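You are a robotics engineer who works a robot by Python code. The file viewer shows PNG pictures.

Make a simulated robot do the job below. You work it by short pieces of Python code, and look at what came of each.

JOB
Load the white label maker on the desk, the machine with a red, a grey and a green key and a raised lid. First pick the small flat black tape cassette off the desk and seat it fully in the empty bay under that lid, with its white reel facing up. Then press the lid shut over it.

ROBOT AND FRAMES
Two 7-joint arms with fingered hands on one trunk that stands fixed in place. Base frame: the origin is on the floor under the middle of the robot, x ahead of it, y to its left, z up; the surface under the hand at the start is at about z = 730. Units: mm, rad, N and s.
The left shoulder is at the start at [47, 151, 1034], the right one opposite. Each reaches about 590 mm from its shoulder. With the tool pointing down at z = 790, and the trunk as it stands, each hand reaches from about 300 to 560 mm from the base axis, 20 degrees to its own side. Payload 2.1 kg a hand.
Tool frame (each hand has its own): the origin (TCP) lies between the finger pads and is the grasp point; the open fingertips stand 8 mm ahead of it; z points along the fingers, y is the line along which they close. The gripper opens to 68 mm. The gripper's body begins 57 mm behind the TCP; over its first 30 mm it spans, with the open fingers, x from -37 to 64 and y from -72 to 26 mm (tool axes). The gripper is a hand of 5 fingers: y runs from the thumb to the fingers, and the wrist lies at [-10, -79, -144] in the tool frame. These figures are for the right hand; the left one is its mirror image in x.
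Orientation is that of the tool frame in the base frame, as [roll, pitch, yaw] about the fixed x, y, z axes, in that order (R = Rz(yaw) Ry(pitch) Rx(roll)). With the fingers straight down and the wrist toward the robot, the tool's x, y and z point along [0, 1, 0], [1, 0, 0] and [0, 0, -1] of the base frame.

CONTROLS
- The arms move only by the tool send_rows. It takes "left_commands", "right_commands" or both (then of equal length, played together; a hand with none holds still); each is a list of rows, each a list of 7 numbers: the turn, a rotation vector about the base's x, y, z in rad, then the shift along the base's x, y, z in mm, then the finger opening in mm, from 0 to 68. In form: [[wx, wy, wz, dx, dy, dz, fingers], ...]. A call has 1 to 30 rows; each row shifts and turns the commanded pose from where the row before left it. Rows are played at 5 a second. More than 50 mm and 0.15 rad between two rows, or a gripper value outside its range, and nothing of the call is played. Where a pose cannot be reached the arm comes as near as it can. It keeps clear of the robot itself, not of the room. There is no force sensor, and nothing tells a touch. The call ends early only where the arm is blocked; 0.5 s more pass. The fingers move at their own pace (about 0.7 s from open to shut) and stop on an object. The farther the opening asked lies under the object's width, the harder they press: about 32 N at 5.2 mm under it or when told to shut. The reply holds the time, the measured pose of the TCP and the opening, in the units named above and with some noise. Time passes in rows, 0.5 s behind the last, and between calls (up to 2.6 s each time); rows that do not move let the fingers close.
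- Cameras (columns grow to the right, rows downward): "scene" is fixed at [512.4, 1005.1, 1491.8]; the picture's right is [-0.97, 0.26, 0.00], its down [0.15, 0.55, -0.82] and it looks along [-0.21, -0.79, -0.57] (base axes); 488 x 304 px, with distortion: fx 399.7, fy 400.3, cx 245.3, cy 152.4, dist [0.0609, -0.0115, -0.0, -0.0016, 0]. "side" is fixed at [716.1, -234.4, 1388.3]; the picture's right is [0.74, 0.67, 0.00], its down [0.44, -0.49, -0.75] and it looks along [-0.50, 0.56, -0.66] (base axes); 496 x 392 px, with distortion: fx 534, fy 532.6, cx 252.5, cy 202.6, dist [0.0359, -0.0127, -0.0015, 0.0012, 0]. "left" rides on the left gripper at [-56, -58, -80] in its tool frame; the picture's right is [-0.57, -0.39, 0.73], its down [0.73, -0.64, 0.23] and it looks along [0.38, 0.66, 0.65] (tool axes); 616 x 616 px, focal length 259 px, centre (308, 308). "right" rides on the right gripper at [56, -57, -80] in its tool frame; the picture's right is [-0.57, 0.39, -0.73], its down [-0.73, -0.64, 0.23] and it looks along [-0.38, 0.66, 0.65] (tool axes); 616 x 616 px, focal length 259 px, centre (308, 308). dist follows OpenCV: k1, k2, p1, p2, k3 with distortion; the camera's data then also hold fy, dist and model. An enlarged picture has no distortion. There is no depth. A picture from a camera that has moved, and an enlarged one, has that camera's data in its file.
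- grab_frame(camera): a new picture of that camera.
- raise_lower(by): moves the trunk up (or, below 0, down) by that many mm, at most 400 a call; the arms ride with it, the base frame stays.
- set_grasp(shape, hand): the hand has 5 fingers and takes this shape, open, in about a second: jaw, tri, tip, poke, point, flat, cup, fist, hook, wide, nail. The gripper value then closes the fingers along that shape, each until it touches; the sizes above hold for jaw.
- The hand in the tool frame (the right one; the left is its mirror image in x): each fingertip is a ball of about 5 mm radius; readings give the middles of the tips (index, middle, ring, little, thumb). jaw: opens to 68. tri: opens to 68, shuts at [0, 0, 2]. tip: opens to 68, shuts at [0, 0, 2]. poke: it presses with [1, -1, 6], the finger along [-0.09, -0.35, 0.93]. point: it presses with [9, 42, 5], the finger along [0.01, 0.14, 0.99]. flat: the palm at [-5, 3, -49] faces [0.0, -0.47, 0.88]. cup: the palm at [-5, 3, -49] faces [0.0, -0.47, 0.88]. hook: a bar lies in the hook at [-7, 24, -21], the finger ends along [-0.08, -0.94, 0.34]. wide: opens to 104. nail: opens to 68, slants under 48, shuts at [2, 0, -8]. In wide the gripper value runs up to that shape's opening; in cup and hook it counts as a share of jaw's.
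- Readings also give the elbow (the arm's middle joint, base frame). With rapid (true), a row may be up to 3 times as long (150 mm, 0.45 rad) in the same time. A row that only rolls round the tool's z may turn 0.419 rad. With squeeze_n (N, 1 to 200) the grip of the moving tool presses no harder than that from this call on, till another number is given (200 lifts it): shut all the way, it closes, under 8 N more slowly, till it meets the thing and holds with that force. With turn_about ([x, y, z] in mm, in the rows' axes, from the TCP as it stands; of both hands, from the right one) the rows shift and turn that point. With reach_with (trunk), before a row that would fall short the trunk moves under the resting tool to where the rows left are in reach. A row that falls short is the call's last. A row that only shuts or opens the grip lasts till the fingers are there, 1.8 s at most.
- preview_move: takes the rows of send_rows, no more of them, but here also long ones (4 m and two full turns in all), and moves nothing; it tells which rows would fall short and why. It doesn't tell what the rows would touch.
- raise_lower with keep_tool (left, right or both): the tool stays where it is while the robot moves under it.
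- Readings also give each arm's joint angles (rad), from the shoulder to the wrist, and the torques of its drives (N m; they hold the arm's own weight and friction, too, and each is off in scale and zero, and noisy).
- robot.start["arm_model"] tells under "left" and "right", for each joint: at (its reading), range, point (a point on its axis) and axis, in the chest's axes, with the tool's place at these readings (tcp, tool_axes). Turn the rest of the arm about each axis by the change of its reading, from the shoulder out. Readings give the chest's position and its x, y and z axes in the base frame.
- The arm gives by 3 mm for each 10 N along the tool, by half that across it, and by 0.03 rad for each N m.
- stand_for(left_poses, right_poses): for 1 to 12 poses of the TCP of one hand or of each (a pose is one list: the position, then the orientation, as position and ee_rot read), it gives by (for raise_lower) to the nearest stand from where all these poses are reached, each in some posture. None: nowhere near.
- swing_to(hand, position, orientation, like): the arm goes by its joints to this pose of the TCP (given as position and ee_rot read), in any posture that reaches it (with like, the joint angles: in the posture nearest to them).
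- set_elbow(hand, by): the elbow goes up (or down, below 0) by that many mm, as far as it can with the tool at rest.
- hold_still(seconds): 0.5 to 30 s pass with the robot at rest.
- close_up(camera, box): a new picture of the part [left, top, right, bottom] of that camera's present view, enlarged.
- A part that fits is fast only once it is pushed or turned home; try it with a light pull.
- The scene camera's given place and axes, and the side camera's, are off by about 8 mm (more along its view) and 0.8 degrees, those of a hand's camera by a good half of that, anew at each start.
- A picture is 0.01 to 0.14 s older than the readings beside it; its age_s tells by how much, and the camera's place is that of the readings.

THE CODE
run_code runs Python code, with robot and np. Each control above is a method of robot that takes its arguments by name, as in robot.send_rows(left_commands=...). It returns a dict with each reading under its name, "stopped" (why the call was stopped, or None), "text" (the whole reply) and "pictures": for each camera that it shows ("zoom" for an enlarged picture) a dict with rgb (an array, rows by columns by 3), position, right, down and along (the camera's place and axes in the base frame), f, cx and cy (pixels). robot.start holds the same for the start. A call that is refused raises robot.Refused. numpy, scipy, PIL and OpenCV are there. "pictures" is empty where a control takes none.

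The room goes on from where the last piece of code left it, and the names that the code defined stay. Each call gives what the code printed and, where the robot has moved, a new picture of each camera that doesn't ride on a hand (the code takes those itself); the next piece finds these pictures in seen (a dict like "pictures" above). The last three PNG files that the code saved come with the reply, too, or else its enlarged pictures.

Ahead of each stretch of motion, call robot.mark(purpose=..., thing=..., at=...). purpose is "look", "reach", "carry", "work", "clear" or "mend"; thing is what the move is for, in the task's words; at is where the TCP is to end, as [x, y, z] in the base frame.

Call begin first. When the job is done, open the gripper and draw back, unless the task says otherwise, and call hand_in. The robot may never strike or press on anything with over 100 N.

Request:
begin()

```text
The code runs in /workdir/runs/start0.
clock: 0.0
left_position: [235.8, 334.4, 1027.1]
left_ee_rot: [-3.14, 0.002, 1.57]
left_opening: 67.5
left_shape: jaw
left_fingertips: [[-3.7, 37.5, 1.1], [7.3, 38.5, 3.5], [18.0, 39.3, 0.6], [27.5, 37.2, -12.0], [-0.4, -39.6, 0.7]]
left_joint angles: [1.285, 2.103, -0.672, 2.072, 1.943, -1.285, 0.141]
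left_joint torques: [-0.03, 1.87, 2.18, -1.04, 0.02, 0.15, 0.04]
left_elbow: [-36.4, 349.0, 1091.5]
right_position: [384.1, 9.6, 989.9]
right_ee_rot: [-3.139, 0.001, 1.571]
right_opening: 67.5
right_shape: jaw
right_fingertips: [[3.2, 37.9, 2.4], [-6.5, 39.4, 2.9], [-17.4, 38.7, -0.1], [-28.4, 37.4, -12.3], [0.0, -38.8, 0.7]]
right_joint angles: [1.794, 0.278, -1.234, 1.723, -2.073, 1.794, -1.843]
right_joint torques: [5.18, 0.25, 2.43, 0.33, -0.25, -0.02, 0.01]
right_elbow: [262.9, -186.7, 1062.3]
trunk travel left (down, up): [-275.0, 629.0]
chest position: [30.8, 1.7, 1036.3]
chest axes: [[0.9922, -0.0004, -0.1245], [0.0002, 1.0, -0.0018], [0.1245, 0.0018, 0.9922]]
at 0 s; pictures: scene, side
```

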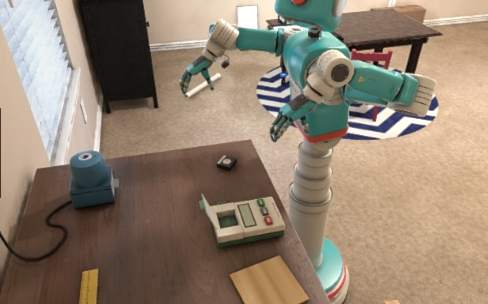

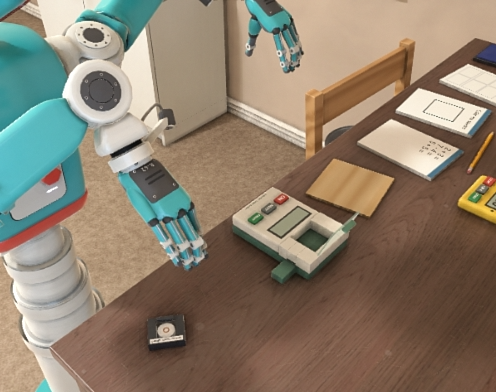

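```python
import json
print(robot.start.keys())
print(robot.start['arm_model'])
from PIL import Image
def sv(p,name):
    Image.fromarray(p['rgb']).save(name)
z1=robot.close_up(camera='side',box=[220,175,370,295]); 
print(z1['text'])
z2=robot.close_up(camera='side',box=[130,300,210,364]); 
z3=robot.close_up(camera='scene',box=[190,180,295,255]); 
for z in (z1,z2,z3):
    p=z['pictures']['zoom']; print({k:(v if k!='rgb' else v.shape) for k,v in p.items()})
```

```text
dict_keys(['stopped', 'text', 'clock', 'left_position', 'left_ee_rot', 'left_opening', 'left_shape', 'left_fingertips', 'left_joint angles', 'left_joint torques', 'left_elbow', 'right_position', 'right_ee_rot', 'right_opening', 'right_shape', 'right_fingertips', 'right_joint angles', 'right_joint torques', 'right_elbow', 'trunk travel left (down, up)', 'chest position', 'chest axes', 'pictures', 'arm_model'])
{'left': {'at': [1.28456, 2.10382, -0.6716, 2.07101, 1.9429, -1.28404, 0.14155], 'range': [[-1.15192, 2.96706], [-0.40143, 2.56563], [-2.56563, 2.56563], [0.03491, 2.51327], [-2.86234, 2.86234], [-2.00713, 2.00713], [-3.00197, 3.00197]], 'point': [[16.4, 89.8, 0.1], [16.3, 149.0, 0.2], [-15.6, 205.4, 9.6], [-71.7, 345.0, 46.8], [-17.0, 359.2, 87.0], [103.2, 340.5, 150.1], [141.6, 340.6, 110.7]], 'axis': [[0.0002, -1.0, -0.0018], [0.279, -0.0017, 0.9603], [0.4882, -0.8609, -0.1433], [0.4737, 0.3993, -0.7849], [-0.8773, 0.1362, -0.4602], [-0.1007, -0.9898, -0.1011], [-0.6983, -0.0021, 0.7158]], 'slides': [False, False, False, False, False, False, False], 'tcp': [200.1, 331.0, 17.4], 'tool_axes': [[-0.0003, 1.0, 0.0027], [0.9919, 0.0, 0.1268], [0.1268, 0.0027, -0.9919]]}, 'right': {'at': [1.79472, 0.27698, -1.23465, 1.72334, -2.0738, 1.79437, -1.8422], 'range': [[-1.15192, 2.96706], [-0.40143, 2.56563], [-2.56563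, 2.56563], [0.03491, 2.51327], [-2.86234, 2.86234], [-2.00713, 2.00713], [-3.00197, 3.00197]], 'point': [[16.4, -93.6, -0.2], [16.4, -152.7, -0.4], [77.8, -170.7, 13.8], [225.6, -189.5, 56.6], [251.9, -132.3, 85.6], [256.3, -3.7, 132.8], [294.7, -3.6, 93.4]], 'axis': [[0.0002, -1.0, -0.0018], [0.2254, 0.0018, -0.9743], [0.9372, -0.2737, 0.2163], [-0.3006, -0.319, 0.8988], [0.0326, 0.9384, 0.3439], [-0.6902, 0.27, -0.6713], [0.6976, 0.0021, -0.7164]], 'slides': [False, False, False, False, False, False, False], 'tcp': [353.0, 6.6, 0.1], 'tool_axes': [[0.0, 1.0, 0.0029], [0.992, -0.0003, 0.126], [0.126, 0.0029, -0.992]]}}
3.22 times; it has an f, cx and cy of its own
{'position': array([ 716.1, -234.4, 1388.3]), 'right': array([0.7437, 0.6685, 0.    ]), 'down': array([ 0.439 , -0.4884, -0.7541]), 'along': array([-0.5041,  0.5608, -0.6568]), 'f': 1722.0, 'cx': 111.3, 'cy': 89.2, 'age_s': 0.049, 'rgb': (388, 496, 3)}
{'position': array([ 716.1, -234.4, 1388.3]), 'right': array([0.7437, 0.6685, 0.    ]), 'down': array([ 0.439 , -0.4884, -0.7541]), 'along': array([-0.5041,  0.5608, -0.6568]), 'f': 3234.7, 'cx': 747.2, 'cy': -590.7, 'age_s': 0.049, 'rgb': (388, 496, 3)}
{'position': array([ 512.4, 1005.1, 1491.8]), 'right': array([-0.9665,  0.2566,  0.    ]), 'down': array([ 0.1462,  0.5507, -0.8218]), 'along': array([-0.2109, -0.7943, -0.5698]), 'f': 1652.5, 'cx': 255.3, 'cy': -113.8, 'age_s': 0.042, 'rgb': (308, 488, 3)}
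at 0 s; pictures: 002_zoom.png, 003_zoom.png, 004_zoom.png
```

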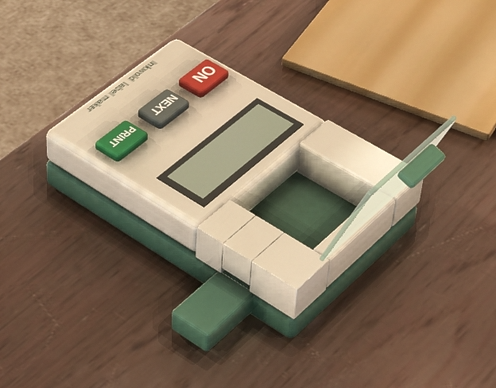

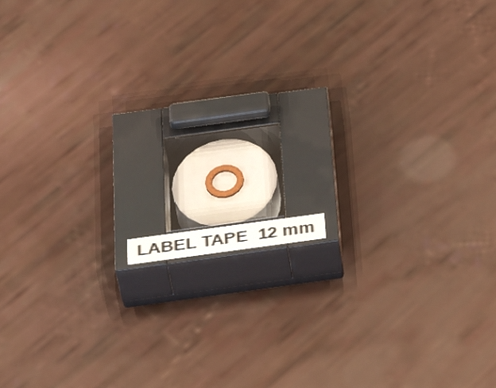

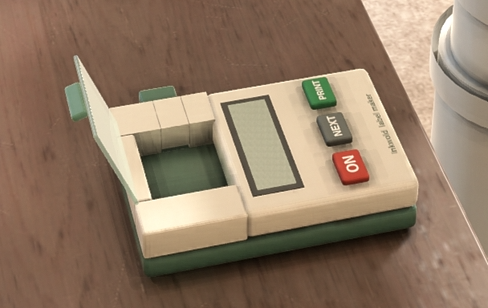

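```python
Z={'s_dev':z1['pictures']['zoom'],'s_cas':z2['pictures']['zoom'],'c_dev':z3['pictures']['zoom']}
Z['s_bay']=robot.close_up(camera='side',box=[275,205,360,275])['pictures']['zoom']
Z['c_bay']=robot.close_up(camera='scene',box=[192,188,272,250])['pictures']['zoom']
Z['c_cas']=robot.close_up(camera='scene',box=[190,138,270,188])['pictures']['zoom']
import cv2
def big(p,name,k=2):
    im=cv2.resize(p['rgb'],None,fx=k,fy=k,interpolation=cv2.INTER_CUBIC); Image.fromarray(im).save(name)
big(Z['s_bay'],'a.png');big(Z['c_bay'],'b.png');big(Z['c_cas'],'c.png')
for k,p in Z.items(): print(k,p['f'],p['cx'],p['cy'],p['rgb'].shape)
```

```text
s_dev 1722.0 111.3 89.2 (388, 496, 3)
s_cas 3234.7 747.2 -590.7 (388, 496, 3)
c_dev 1652.5 255.3 -113.8 (308, 488, 3)
s_bay 2952.1 -110.7 -13.4 (388, 496, 3)
c_bay 1999.1 310.1 -177.5 (308, 488, 3)
c_cas 2443.5 337.1 89.2 (308, 488, 3)
at 0 s; pictures: a.png, b.png, c.png
```

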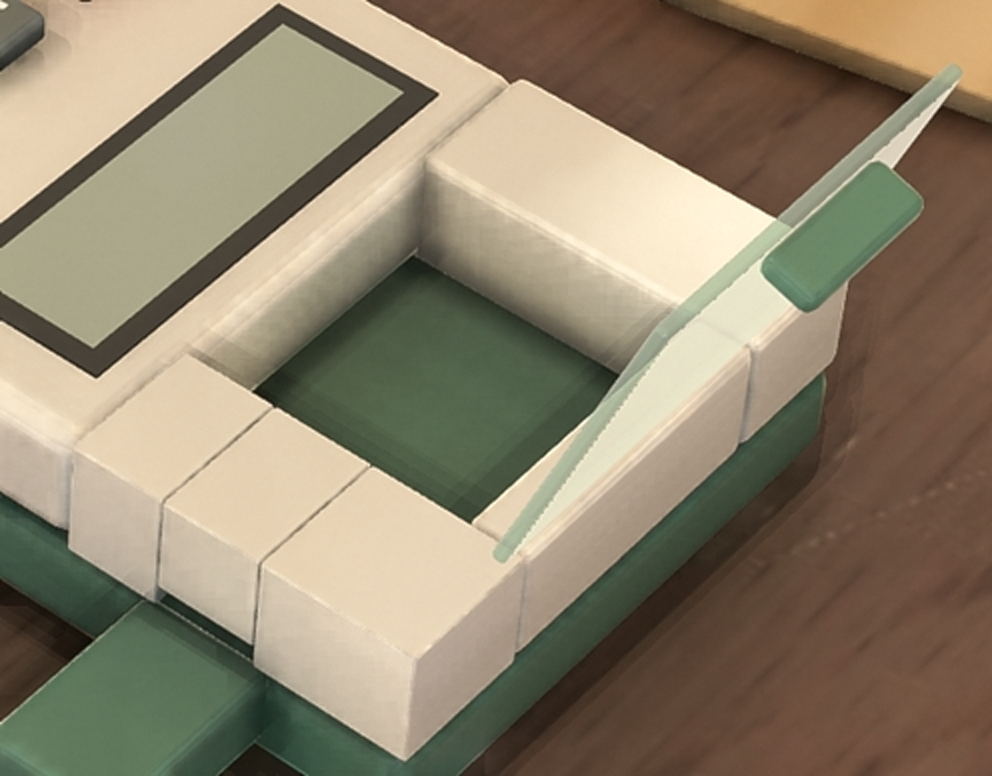

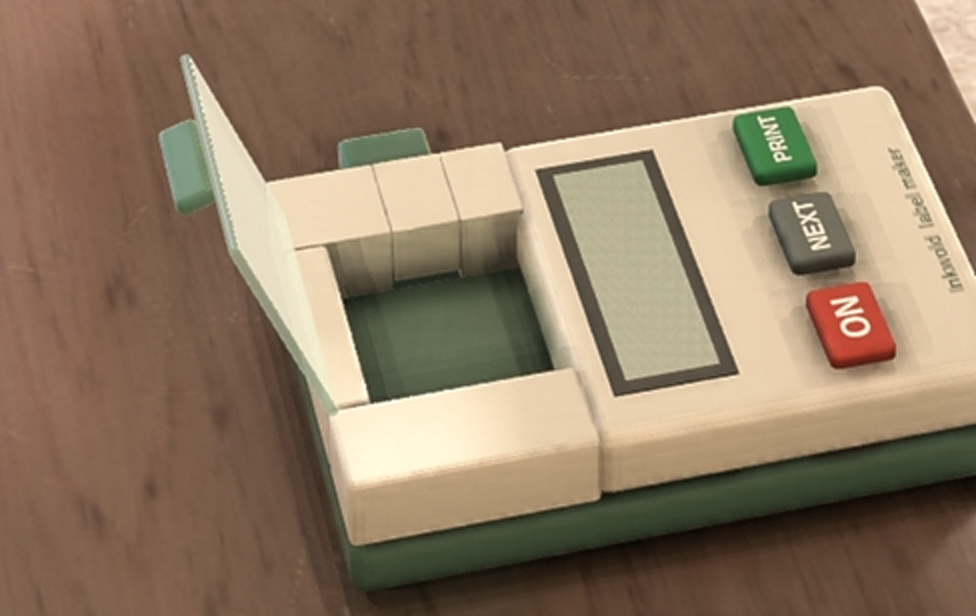

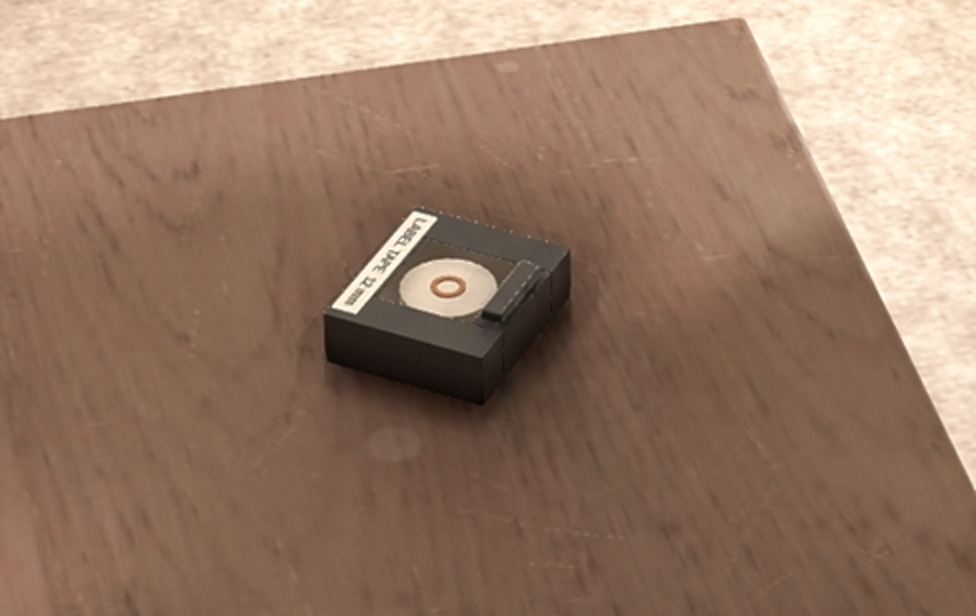

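```python
np.set_printoptions(precision=1,suppress=True,linewidth=160)
def ray(p,u,v,k=1):
    u=(u+0.5)/k-0.5; v=(v+0.5)/k-0.5
    d=np.array(p['along'])+np.array(p['right'])*(u-p['cx'])/p['f']+np.array(p['down'])*(v-p['cy'])/p['f']
    return np.array(p['position'],float),d/np.linalg.norm(d)
def tri(*rs):
    A=np.zeros((3,3));b=np.zeros(3)
    for o,d in rs:
        M=np.eye(3)-np.outer(d,d);A+=M;b+=M@o
    X=np.linalg.solve(A,b)
    return X,[round(float(np.linalg.norm(np.cross(X-o,d))),1) for o,d in rs]
def onz(r,z):
    o,d=r; return o+d*(z-o[2])/d[2]
def proj(p,X,k=1):
    q=np.array(X)-p['position']; w=q@p['along']
    return np.array([(p['cx']+p['f']*(q@p['right'])/w+.5)*k-.5,(p['cy']+p['f']*(q@p['down'])/w+.5)*k-.5])
S=Z['s_bay'];C=Z['c_bay']
pairs={'disp far-bay(+y)':((438,94),(613,394)),'disp -y bay':((98,378),(537,169)),'disp +y keys':((279,4),(738,373)),
'bay top corner +y keys':((428,156),(570,369)),'bay top -y keys':((191,354),(521,210)),
'bay top -y hinge':((475,523),(328,246)),'seam1 in':((273,407),(459,218)),'seam2 in':((370,466),(390,231)),
'seam1 out':((164,502),(441,154)),'seam2 out':((262,565),(375,166)),
'lid tip +y':((955,70),(236,250)),'lid tip -y':((662,335),(186,58)),'lid hinge -y':((502,556),(290,235)),
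'blk +y keys':((520,82),(598,436))}
for n,(a,b) in pairs.items(): print(n,*tri(ray(S,*a,2),ray(C,*b,2)))
Sc=Z['s_cas'];Cc=Z['c_cas']
pairs={'reel':((225,181),(448,286)),'TL':((113,114),(571,250)),'TR':((328,87),(485,358)),'BR':((340,240),(324,312)),'BL':((115,271),(415,207))}
for n,(a,b) in pairs.items(): print(n,*tri(ray(Sc,*a,1),ray(Cc,*b,2)))
```

```text
disp far-bay(+y) [339.2 330.  782.7] [4.8, 4.8]
disp -y bay [338.9 247.7 783.3] [5.9, 5.9]
disp +y keys [307.7 330.8 782.3] [5.0, 5.0]
bay top corner +y keys [346.7 318.2 782.2] [4.4, 4.4]
bay top -y keys [346.  260.9 782.8] [5.4, 5.4]
bay top -y hinge [397.1 261.1 782.8] [5.6, 5.6]
seam1 in [362.1 259.9 783.2] [5.2, 5.2]
seam2 in [380.  259.8 783.1] [5.0, 5.0]
seam1 out [361.6 235.  782.9] [5.8, 5.8]
seam2 out [379.4 234.8 782.7] [5.8, 5.8]
lid tip +y [427.9 322.6 845.7] [4.8, 4.8]
lid tip -y [428.  252.9 846. ] [5.2, 5.2]
lid hinge -y [405.5 256.6 785. ] [5.1, 5.1]
blk +y keys [346.2 341.6 781.6] [4.9, 4.9]
reel [316.2  19.2 757.7] [7.3, 7.3]
TL [282.5  13.7 758.8] [7.3, 7.3]
TR [314.6  53.1 759. ] [7.5, 7.5]
BR [349.6  25.1 760.2] [7.3, 7.3]
BL [317.4 -14.5 759.6] [7.3, 7.3]
at 0 s; pictures: none, as the robot has not moved
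```

```python
r=robot.grab_frame(camera='right'); R0=r['pictures']['right']; sv(R0,'a.png')
l=robot.grab_frame(camera='left'); L0=l['pictures']['left']; sv(L0,'b.png')
for p in (R0,L0): print({k:(v if k!='rgb' else v.shape) for k,v in p.items()})
print(r['text'])
```

```text
{'position': array([ 327.3,   66.9, 1070.9]), 'right': array([ 0.4, -0.6,  0.7]), 'down': array([-0.6, -0.7, -0.2]), 'along': array([ 0.7, -0.4, -0.6]), 'f': 259.4, 'cx': 308.0, 'cy': 308.0, 'age_s': 0.045, 'rgb': (616, 616, 3)}
{'position': array([ 178.2,  280.1, 1106. ]), 'right': array([-0.4, -0.6, -0.7]), 'down': array([-0.6,  0.7, -0.2]), 'along': array([ 0.7,  0.4, -0.6]), 'f': 259.4, 'cx': 308.0, 'cy': 308.0, 'age_s': 0.05, 'rgb': (616, 616, 3)}
taken
at 0 s; pictures: a.png, b.png
```

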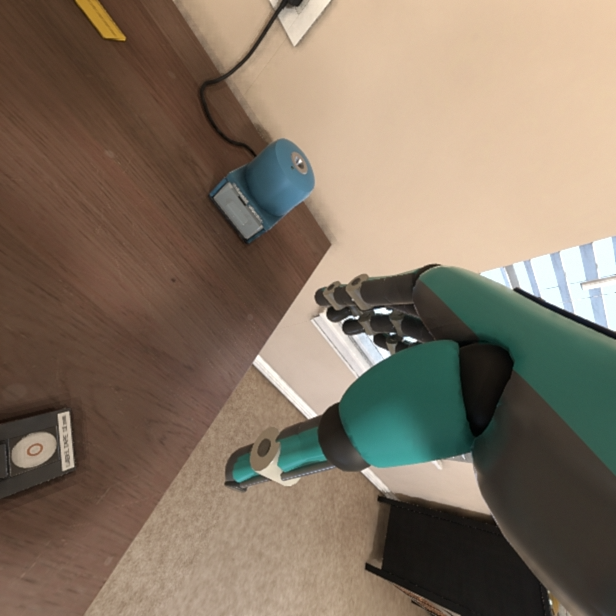

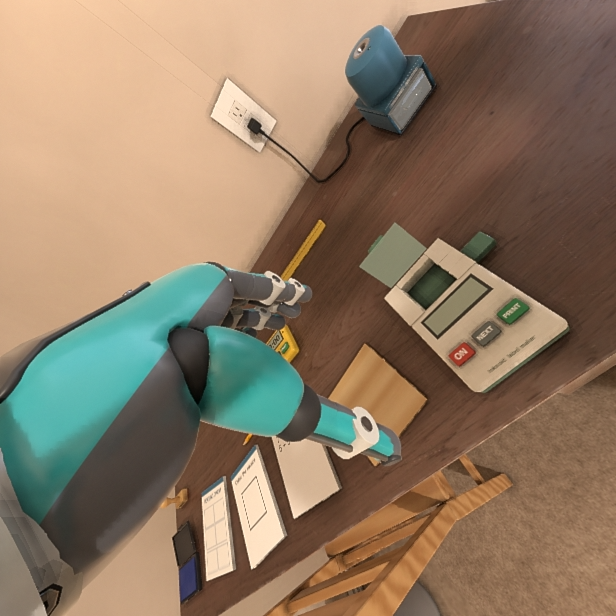

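```python
Z['l_dev']=robot.close_up(camera='left',box=[350,210,510,370])['pictures']['zoom']
Z['r_cas']=robot.close_up(camera='right',box=[0,395,110,505])['pictures']['zoom']
big(Z['l_dev'],'a.png',1.5);big(Z['r_cas'],'b.png',1.5)
for k in ('l_dev','r_cas'): p=Z[k];print(k,p['f'],p['cx'],p['cy'],p['rgb'].shape)
```

```text
l_dev 998.6 -161.7 377.3 (616, 616, 3)
r_cas 1452.5 1724.8 -487.2 (616, 616, 3)
at 0 s; pictures: a.png, b.png
```

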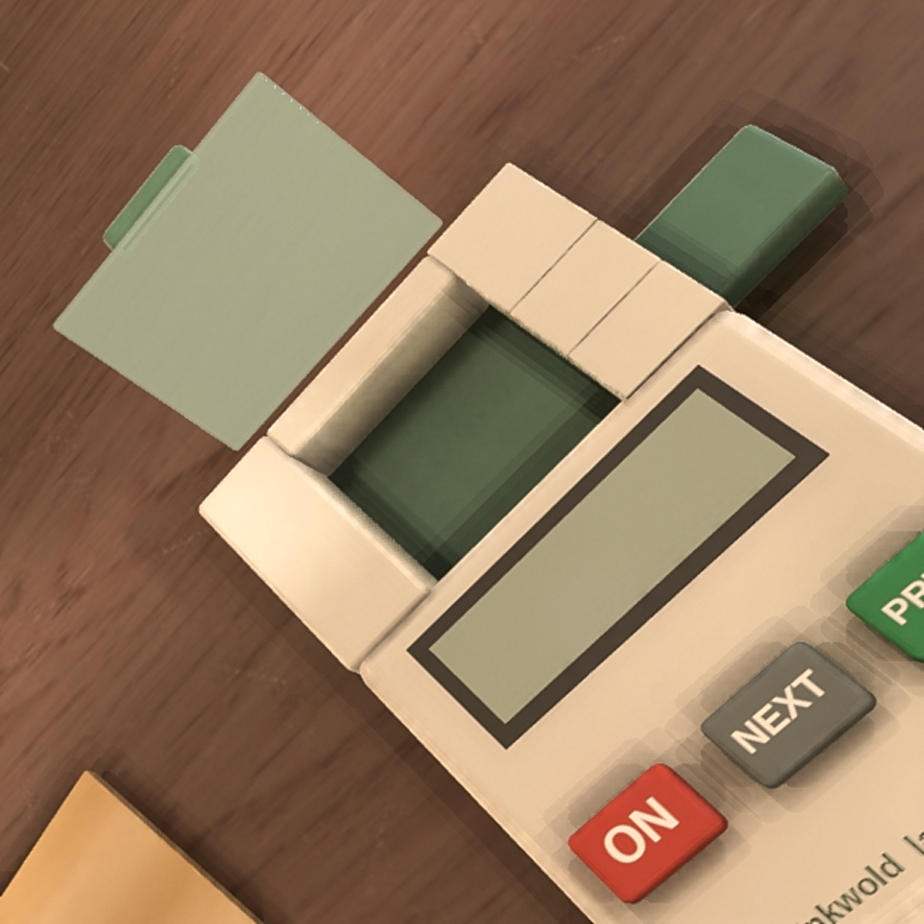

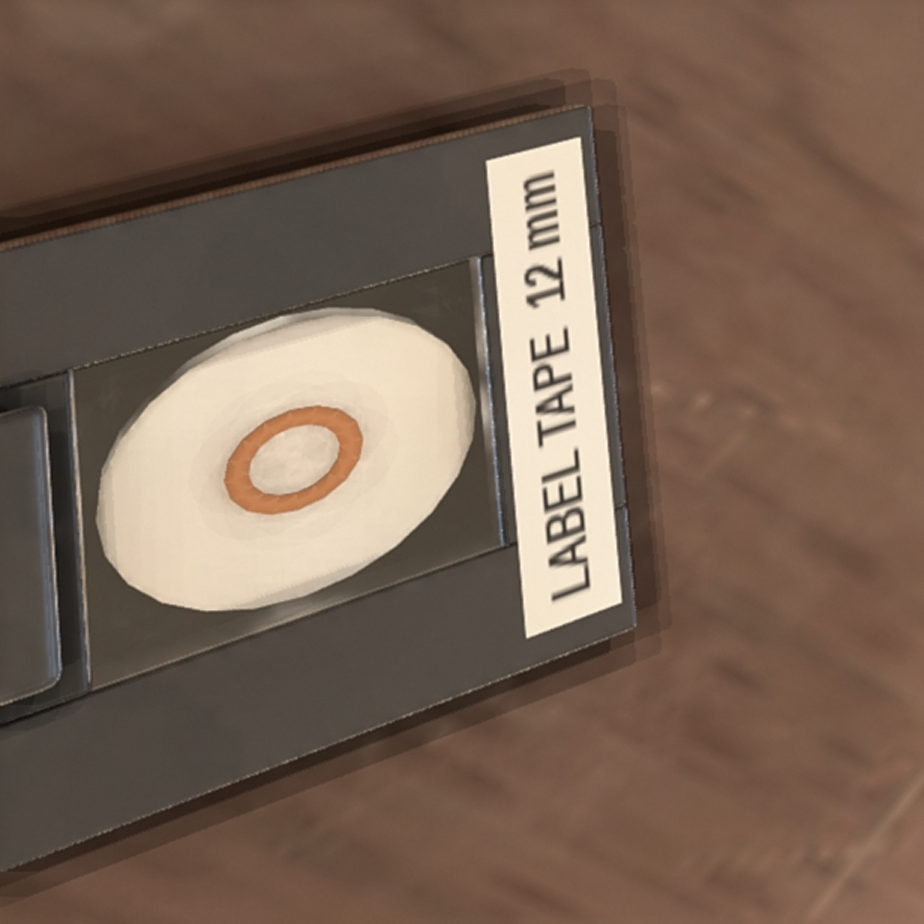

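```python
from scipy.spatial.transform import Rotation as Ro
def Rm(e): return Ro.from_euler('xyz',e).as_matrix()
def tipsw(r,h): return np.array(r[h+'_position'])+np.array(r[h+'_fingertips'])@Rm(r[h+'_ee_rot']).T
Z['s_rh']=robot.close_up(camera='side',box=[140,205,230,280])['pictures']['zoom']
Z['s_lh']=robot.close_up(camera='side',box=[230,10,320,85])['pictures']['zoom']
Z['c_rh']=robot.close_up(camera='scene',box=[160,52,240,102])['pictures']['zoom']
Z['c_lh']=robot.close_up(camera='scene',box=[250,100,330,150])['pictures']['zoom']
def ann(p,pts,k=2):
    im=cv2.resize(p['rgb'],None,fx=k,fy=k,interpolation=cv2.INTER_CUBIC)
    for i,X in enumerate(pts):
        u=proj(p,X,k); 
        cv2.circle(im,(int(round(u[0])),int(round(u[1]))),3,(255,0,0),-1); cv2.putText(im,str(i),(int(u[0])+4,int(u[1])),0,0.5,(255,255,0),1)
    return im
st=robot.start
Image.fromarray(ann(Z['s_rh'],tipsw(st,'right'))).save('a.png')
Image.fromarray(ann(Z['s_lh'],tipsw(st,'left'))).save('b.png')
Image.fromarray(np.vstack([ann(Z['c_rh'],tipsw(st,'right')),ann(Z['c_lh'],tipsw(st,'left'))])).save('c.png')
for n,h in (('s_rh','right'),('s_lh','left'),('c_rh','right'),('c_lh','left')): print(n,[proj(Z[n],X,2).round() for X in tipsw(st,h)])
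```

```text
s_rh [array([657., 501.]), array([597., 565.]), array([508., 601.]), array([403., 571.]), array([133., 154.])]
s_lh [array([609., 590.]), array([663., 582.]), array([716., 539.]), array([751., 429.]), array([218., 416.])]
c_rh [array([292., 578.]), array([280., 561.]), array([275., 528.]), array([270., 457.]), array([627., 524.])]
c_lh [array([276., 507.]), array([289., 554.]), array([305., 574.]), array([338., 541.]), array([696., 454.])]
at 0 s; pictures: a.png, b.png, c.png
```

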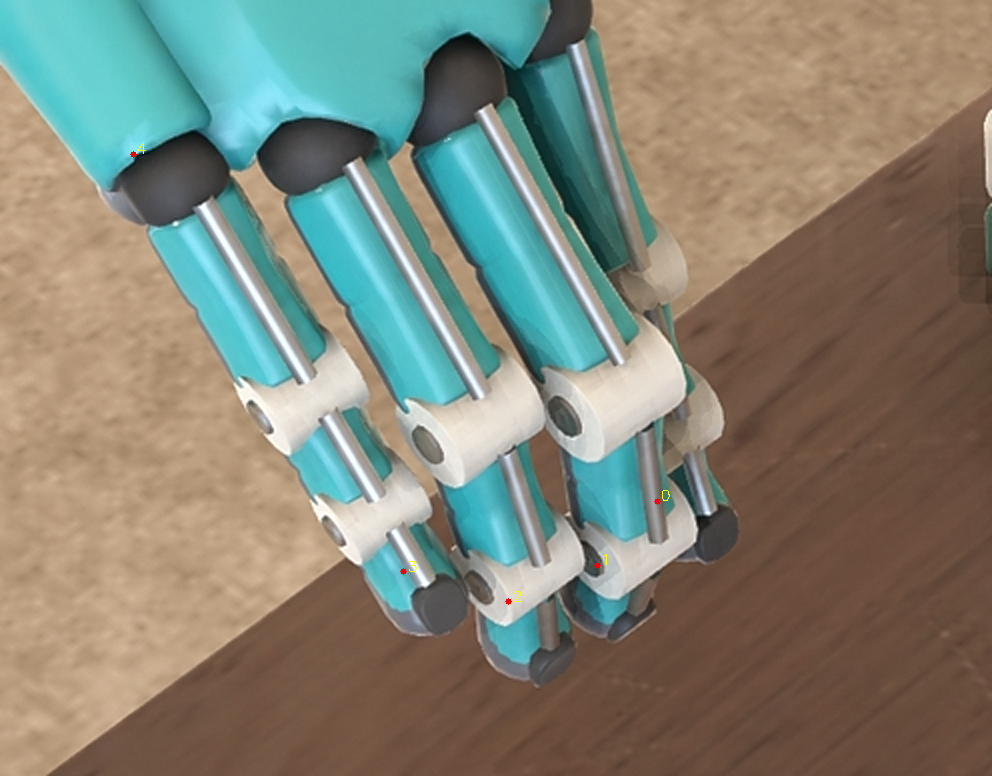

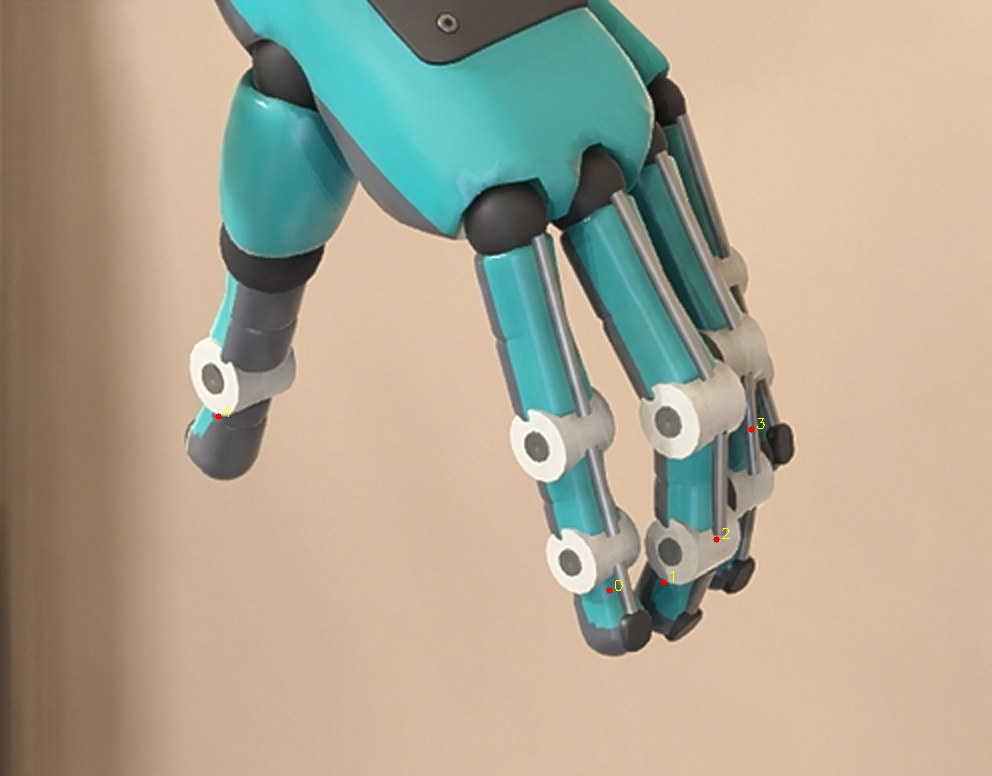

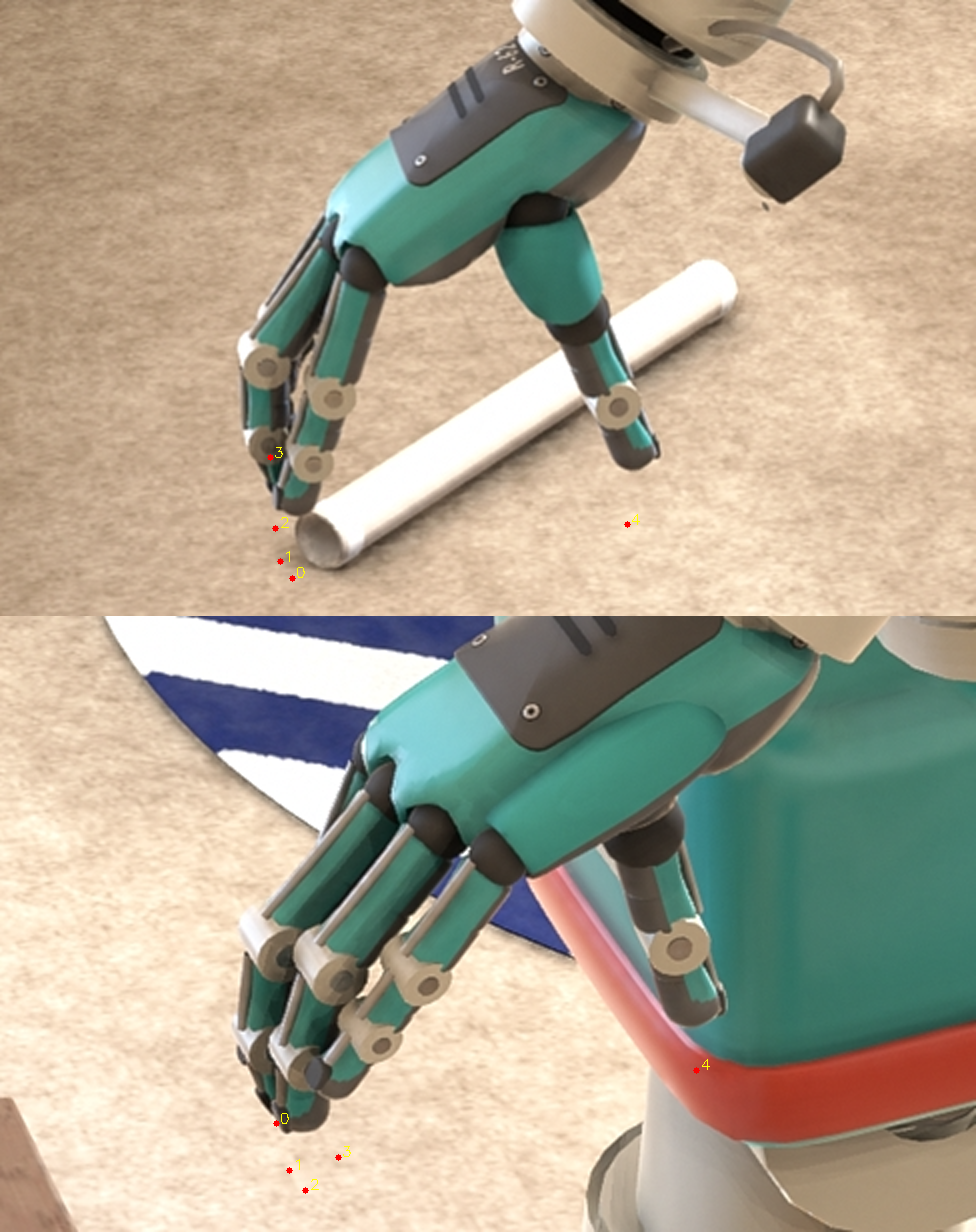

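```python
Z['r_f']=robot.close_up(camera='right',box=[200,270,430,500])['pictures']['zoom']
Z['l_f']=robot.close_up(camera='left',box=[190,250,420,480])['pictures']['zoom']
Image.fromarray(ann(Z['r_f'],tipsw(st,'right'),1.5)).save('a.png')
Image.fromarray(ann(Z['l_f'],tipsw(st,'left'),1.5)).save('b.png')
for n,h in (('r_f','right'),('l_f','left')): print(n,[proj(Z[n],X,1.5).round() for X in tipsw(st,h)])
Z['r_sh']=robot.close_up(camera='right',box=[190,120,350,280])['pictures']['zoom']
Z['l_sh']=robot.close_up(camera='left',box=[310,0,470,160])['pictures']['zoom']
Z['c_sh']=robot.close_up(camera='scene',box=[25,140,135,215])['pictures']['zoom']
im=np.zeros((1232,1232,3),np.uint8); im[:616,:616]=Z['r_sh']['rgb']; im[:616,616:]=Z['l_sh']['rgb']; im[616:,:976]=cv2.resize(Z['c_sh']['rgb'],None,fx=2,fy=2,interpolation=cv2.INTER_CUBIC)
Image.fromarray(im).save('c.png')
```

```text
r_f [array([485., 138.]), array([525., 184.]), array([582., 240.]), array([697., 288.]), array([194., 745.])]
l_f [array([416., 191.]), array([383., 252.]), array([323., 300.]), array([212., 344.]), array([726., 809.])]
at 0 s; pictures: a.png, b.png, c.png
```

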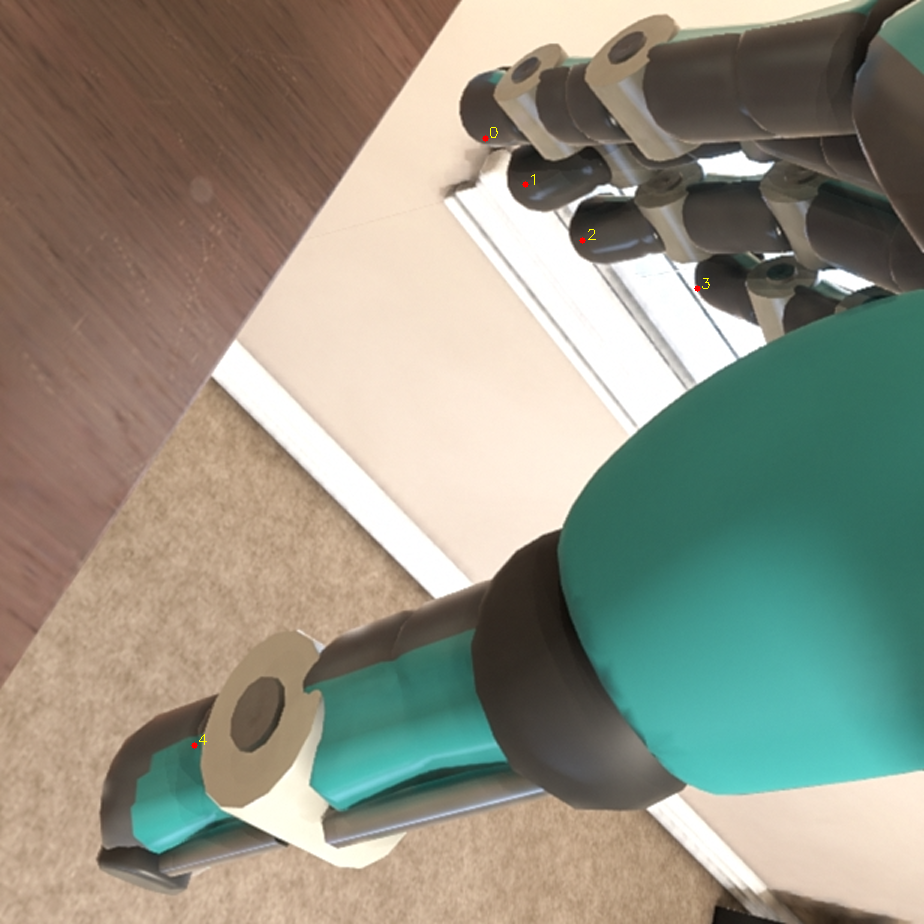

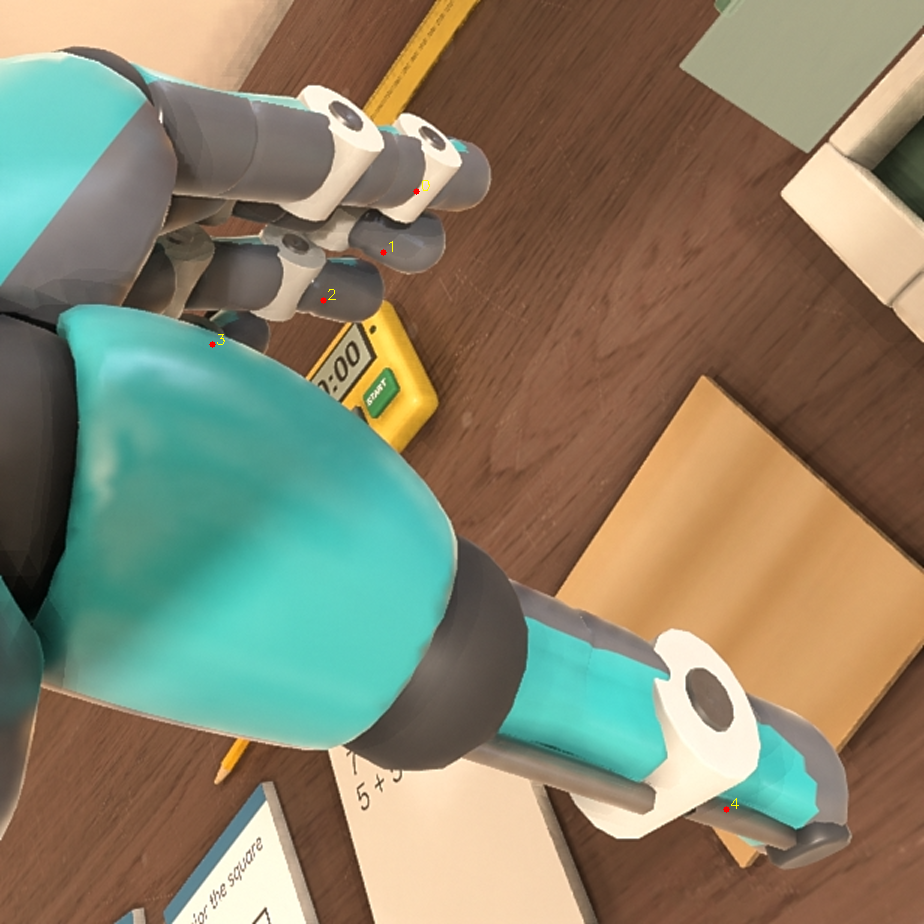

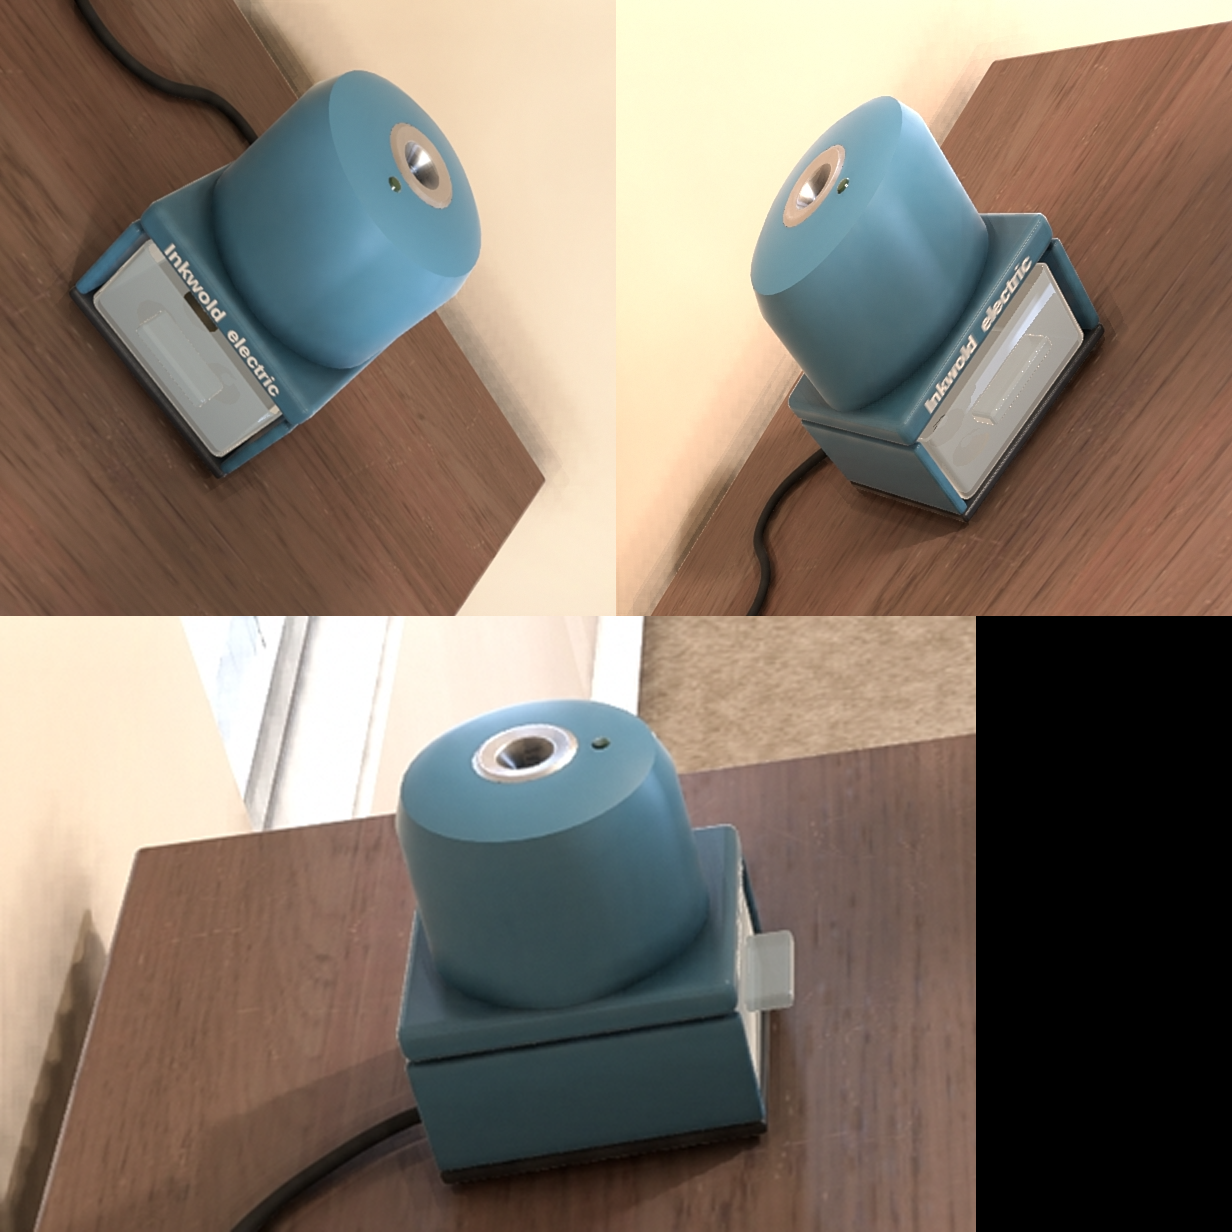

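```python
from scipy.optimize import least_squares
CAM={'s':0,'c':1,'r':2,'l':3}
OBS=[]  # (name, pic, u, v, k, sigma px in pic*k)
def ob(n,pic,u,v,k,s=2.5): OBS.append((n,pic,u,v,k,s))
for n,a,b,c in [('d1',(438,94),(613,394),(407,650)),('d2',(98,378),(537,169),(699,365)),('d3',(279,4),(738,373),(507,749)),('d4',None,(653,150),(829,454)),
 ('s1i',(273,407),(459,218),(569,357)),('s2i',(370,466),(390,231),(510,313)),('s1o',(164,502),(441,154),(660,261)),('s2o',(262,565),(375,166),(597,220)),
 ('bay_k_p',(428,156),(570,369),(431,591)),('bay_k_m',(191,354),(521,210),(622,399)),('bay_h_m',(475,523),(328,246),(455,272)),('bay_h_p',None,(367,402),(298,457)),
 ('lid_p',(955,70),(236,250),(55,326)),('lid_m',(662,335),(186,58),(260,73)),('lidh_m',(502,556),None,(441,223)),('lidh_p',None,(333,408),(236,449)),
 ('blk_p',(520,82),(598,436),(357,669)),('blk_m',(415,655),None,(509,163)),('fl_k_p',(416,254),None,None)]:
    s=2.5 if n[0] in 'ds' else 5
    if n=='fl_k_p': continue
    if a: ob(n,'s_bay',*a,2,s)
    if b: ob(n,'c_bay',*b,2,s)
    if c: ob(n,'l_dev',*c,1.5,s)
for n,a,b,c in [('reel',(225,181),(448,286),(293,460)),('TL',(113,114),(571,250),None),('TR',(328,87),(485,358),None),('BR',(340,240),(324,312),(591,106)),('BL',(115,271),(415,207),(635,627)),
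  ('lab1',(323,213),(357,313),(486,161)),('lab2',(326,238),(331,307),(580,138)),('lab3',(128,265),(414,211),(621,603)),('lab4',(127,238),(438,216),(526,638))]:
    if a: ob(n,'s_cas',*a,1,1.5)
    if b: ob(n,'c_cas',*b,2,3)
    if c: ob(n,'r_cas',*c,1.5,4)
ob('led','r_sh',394,184,1,1.5);ob('led','l_sh',843-616,185,1,1.5);ob('led','c_sh',600,743-616,2,2)
ob('hole','r_sh',421,165,1,2);ob('hole','l_sh',814-616,186,1,2);ob('hole','c_sh',526,752-616,2,2.5)
ob('dc','r_sh',546,480,1,2);ob('dc','l_sh',994-616,61,1,2);ob('dc','c_sh',137,850-616,2,3)
tr=tipsw(st,'right');tl=tipsw(st,'left')
KN=[('s_rh',tr[3],415,603,2,9),('s_rh',tr[2],513,647,2,9),('s_rh',tr[1],602,607,2,9),('s_lh',tl[4],226,448,2,7),('s_lh',tl[0],610,625,2,7),
('c_rh',tr[4],631,447,2,6),('c_rh',tr[0],298,494,2,6),('c_lh',tl[4],690,384,2,7),('c_lh',tl[2],303,492,2,7),('c_lh',tl[3],339,457,2,7),
('r_f',tr[0],497,107,1.5,8),('r_f',tr[1],541,177,1.5,8),('r_f',tr[2],603,230,1.5,8),('r_f',tr[3],729,286,1.5,8),('r_f',tr[4],168,790,1.5,14),
('l_f',tl[0],455,175,1.5,8),('l_f',tl[1],412,240,1.5,8),('l_f',tl[2],352,290,1.5,8),('l_f',tl[3],238,342,1.5,8),('l_f',tl[4],783,785,1.5,14)]
def corr(p,c):
    Rc=np.array([p['right'],p['down'],p['along']]).T
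    R2=Rc@Ro.from_rotvec(c[3:]).as_matrix()
    q=dict(p); q['position']=p['position']+Rc@c[:3]; q['right'],q['down'],q['along']=R2.T
    return q
def BA(verbose=True):
    global CC,P
    names=sorted({o[0] for o in OBS})
    X0=[tri(*[ray(Z[o[1]],o[2],o[3],o[4]) for o in OBS if o[0]==n])[0] for n in names]
    def res(x):
        cc=x[:24].reshape(4,6);X=dict(zip(names,x[24:].reshape(-1,3)))
        pc={k:corr(Z[k],cc[CAM[k[0]]]) for k in {o[1] for o in OBS}|{o[0] for o in KN}}
        r=[]
        for n,pic,u,v,k,s in OBS: r+=list((proj(pc[pic],X[n],k)-[u,v])/s)
        for pic,Xk,u,v,k,s in KN: r+=list((proj(pc[pic],Xk,k)-[u,v])/s)
        for i in range(4):
            m=1 if i<2 else .55
            r+=list(cc[i,:3]/(np.array([5,5,9])*m))+list(cc[i,3:]/(0.009*m))
        top=[X[n][2] for n in ('d1','d2','d3','d4')]; r+=list((top-np.mean(top))/0.3)
        top=[X[n][2] for n in ('lab1','lab2','lab3','lab4')]; r+=list((top-np.mean(top))/0.3)
        return np.array(r)
    sol=least_squares(res,np.r_[np.zeros(24),np.ravel(X0)],x_scale='jac',loss='soft_l1')
    CC=sol.x[:24].reshape(4,6);P=dict(zip(names,sol.x[24:].reshape(-1,3)))
    if verbose:
        print('cost',sol.cost,len(sol.fun)); print(np.c_[CC[:,:3],np.degrees(CC[:,3:])].round(2))
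        for n in names: print(n,P[n])
        rr=sol.fun
        for i,o in enumerate(OBS+KN):
            if np.abs(rr[2*i:2*i+2]).max()>2: print('big',o[:2],rr[2*i:2*i+2])
def cp(k): return corr(Z[k],CC[CAM[k[0]]])
BA()
```

```text
cost 19.377925945358996 238
[[-0.4 -3.3 -0.8  0.1 -0.   0.1]
 [ 1.8  7.1 -1.8 -0.5 -0.1 -0.7]
 [-0.6  1.6  9.3 -0.  -0.2  0.4]
 [-4.3  1.5 -0.3  0.   0.1  0.1]]
BL [313.   -7.3 746.4]
BR [345.7  33.1 746.9]
TL [278.   21.1 746.5]
TR [310.7  61.5 746.5]
bay_h_m [394.  272.4 773.2]
bay_h_p [393.4 327.3 771.3]
bay_k_m [342.  272.3 773.3]
bay_k_p [342.3 329.6 773.4]
blk_m [403.5 245.9 773.7]
blk_p [341.9 353.5 773. ]
d1 [335.2 341.7 774.2]
d2 [335.1 258.6 774.1]
d3 [303.6 341.9 774.2]
d4 [303.6 258.8 774.1]
dc [876.1 -97.  727.9]
hole [697.8  80.8 866.8]
lab1 [337.5  35.7 747.1]
lab2 [343.1  31.3 747.1]
lab3 [314.2  -4.4 747.1]
lab4 [308.7   0.  747.2]
led [675.4  80.7 866.4]
lid_m [425.  264.9 836.9]
lid_p [424.8 335.4 837.4]
lidh_m [403.5 265.4 778.5]
lidh_p [403.2 335.2 779.6]
reel [311.9  27.  744.8]
s1i [358.  271.6 773.4]
s1o [358.1 246.  773.2]
s2i [376.1 271.6 773.3]
s2o [376.2 245.9 772.9]
at 0 s; pictures: none, as the robot has not moved
```

```python
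def onvert(r,xy):
    o,d=r; t=((np.array(xy)-o[:2])@d[:2])/(d[:2]@d[:2]); return o+t*d
def onplane(r,ax,val):
    o,d=r; return o+d*(val-o[ax])/d[ax]
print('floor corner',onvert(ray(cp('s_bay'),416,254,2),P['bay_k_p'][:2]))
print('floor -y wall', onplane(ray(cp('c_bay'),345,297,2),1,272),onplane(ray(cp('c_bay'),522,268,2),1,272),onplane(ray(cp('c_bay'),430,277,2),1,272))
print('floor hinge wall', onplane(ray(cp('l_dev'),330,478,1.5),0,393.5),onplane(ray(cp('l_dev'),491,306,1.5),0,393.5))
print('white bottom',onvert(ray(cp('s_bay'),405,760,2),P['blk_m'][:2]))
print('cas bottom',onvert(ray(cp('s_cas'),124,306,1),P['BL'][:2]),onvert(ray(cp('s_cas'),343,277,1),P['BR'][:2]),onvert(ray(cp('c_cas'),483,404,2),P['TR'][:2]),onvert(ray(cp('c_cas'),327,361,2),P['BR'][:2]))
Z['c_cas2']=robot.close_up(camera='scene',box=[207,149,247,175])['pictures']['zoom']
Z['s_cas2']=robot.close_up(camera='side',box=[140,308,194,352])['pictures']['zoom']
big(Z['c_cas2'],'a.png',2);big(Z['s_cas2'],'b.png',2)
print(Z['c_cas2']['f'],Z['s_cas2']['f'])
```

```text
floor corner [342.  329.4 753. ]
floor -y wall [388.9 272.  753.4] [342.  272.  752.7] [366.5 272.  755.2]
floor hinge wall [393.5 328.4 752.4] [393.5 272.3 752.5]
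white bottom [403.6 246.  751.5]
cas bottom [313.1  -7.1 732.1] [345.5  32.8 731.9] [310.7  61.4 732.6] [345.   33.2 731.4]
4751.7 4708.8
at 0 s; pictures: a.png, b.png
```

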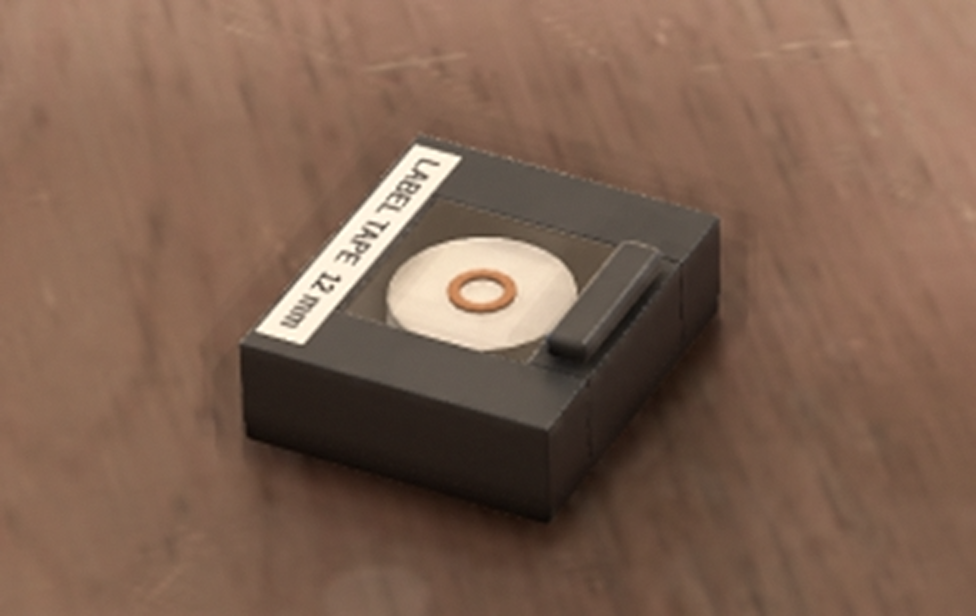

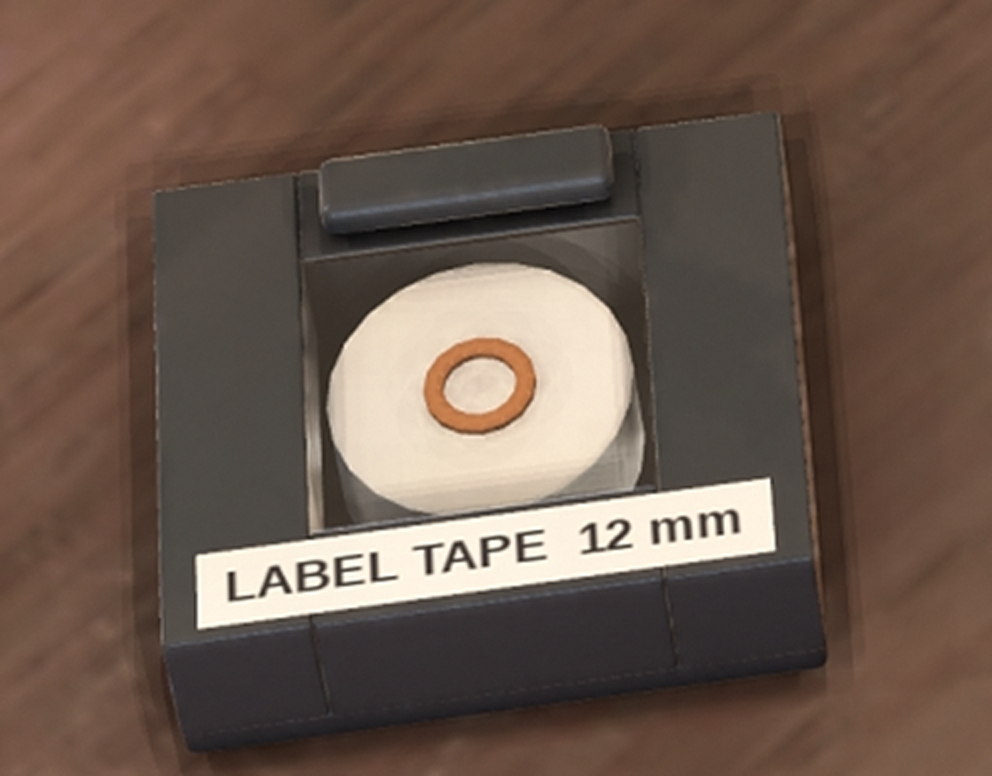

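```python
cas=np.mean([P[n] for n in ('TL','TR','BL','BR')],0)
lng=(P['TR']-P['TL']+P['BR']-P['BL']); sh=(P['BR']-P['TR']+P['BL']-P['TL'])
a1=np.degrees(np.arctan2(lng[1],lng[0]))-90; a2=np.degrees(np.arctan2(sh[1],sh[0]))
print(cas,a1,a2,np.linalg.norm(lng)/2,np.linalg.norm(sh)/2)
def Rdown(a): return Ro.from_euler('z',a,degrees=True).as_matrix()@np.array([[0,1,0],[1,0,0],[0,0,-1.]])
def eul(R): return Ro.from_matrix(R).as_euler('xyz')
def rows_from(p0,R0,poses):
    rows=[]
    for p,R,g in poses:
        w=Ro.from_matrix(R@R0.T).as_rotvec(); rows.append([*map(float,w),*map(float,np.array(p)-p0),float(g)]); p0,R0=np.array(p,float),R
    return rows
def slerp(R0,R1,t): return Ro.from_rotvec(Ro.from_matrix(R1@R0.T).as_rotvec()*t).as_matrix()@R0
p0=np.array(st['left_position']);R0=Rm(st['left_ee_rot'])
way=[((300,120,850),Rdown(-28),60),((312,27,790),Rdown(-39),60),((312,27,746),Rdown(-39),60),((312,27,800),Rdown(-39),45),((350,200,830),Rdown(-10),45),((367,300,815),Rdown(0),45),((367,300,781),Rdown(0),45),((367,300,860),Rdown(0),45),((445,300,860),Rdown(0),45),((445,300,825),Rdown(0),45),((350,300,780),Rdown(0),45)]
r=robot.preview_move(left_commands=rows_from(p0,R0,way)); print(r['text'])
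```

```text
[311.9  27.1 746.6] -39.016135439677 -39.00987293592845 51.934795794397125 45.060256393872606
left hand would fall short: row 1 (row 1: joint 4 at its end (1 is at the shoulder); short by 107.0 mm and 0.175 rad; another posture of the arm reaches the last pose; with reach_with the robot looks for a place from which the rows are in reach)
left fingertips at the last pose, as now bent (base frame): [[386.0, 295.0, 778.0], [387.0, 306.0, 777.0], [387.0, 317.0, 780.0], [385.0, 327.0, 792.0], [309.0, 299.0, 779.0]]
at 0 s; pictures: scene, side
```

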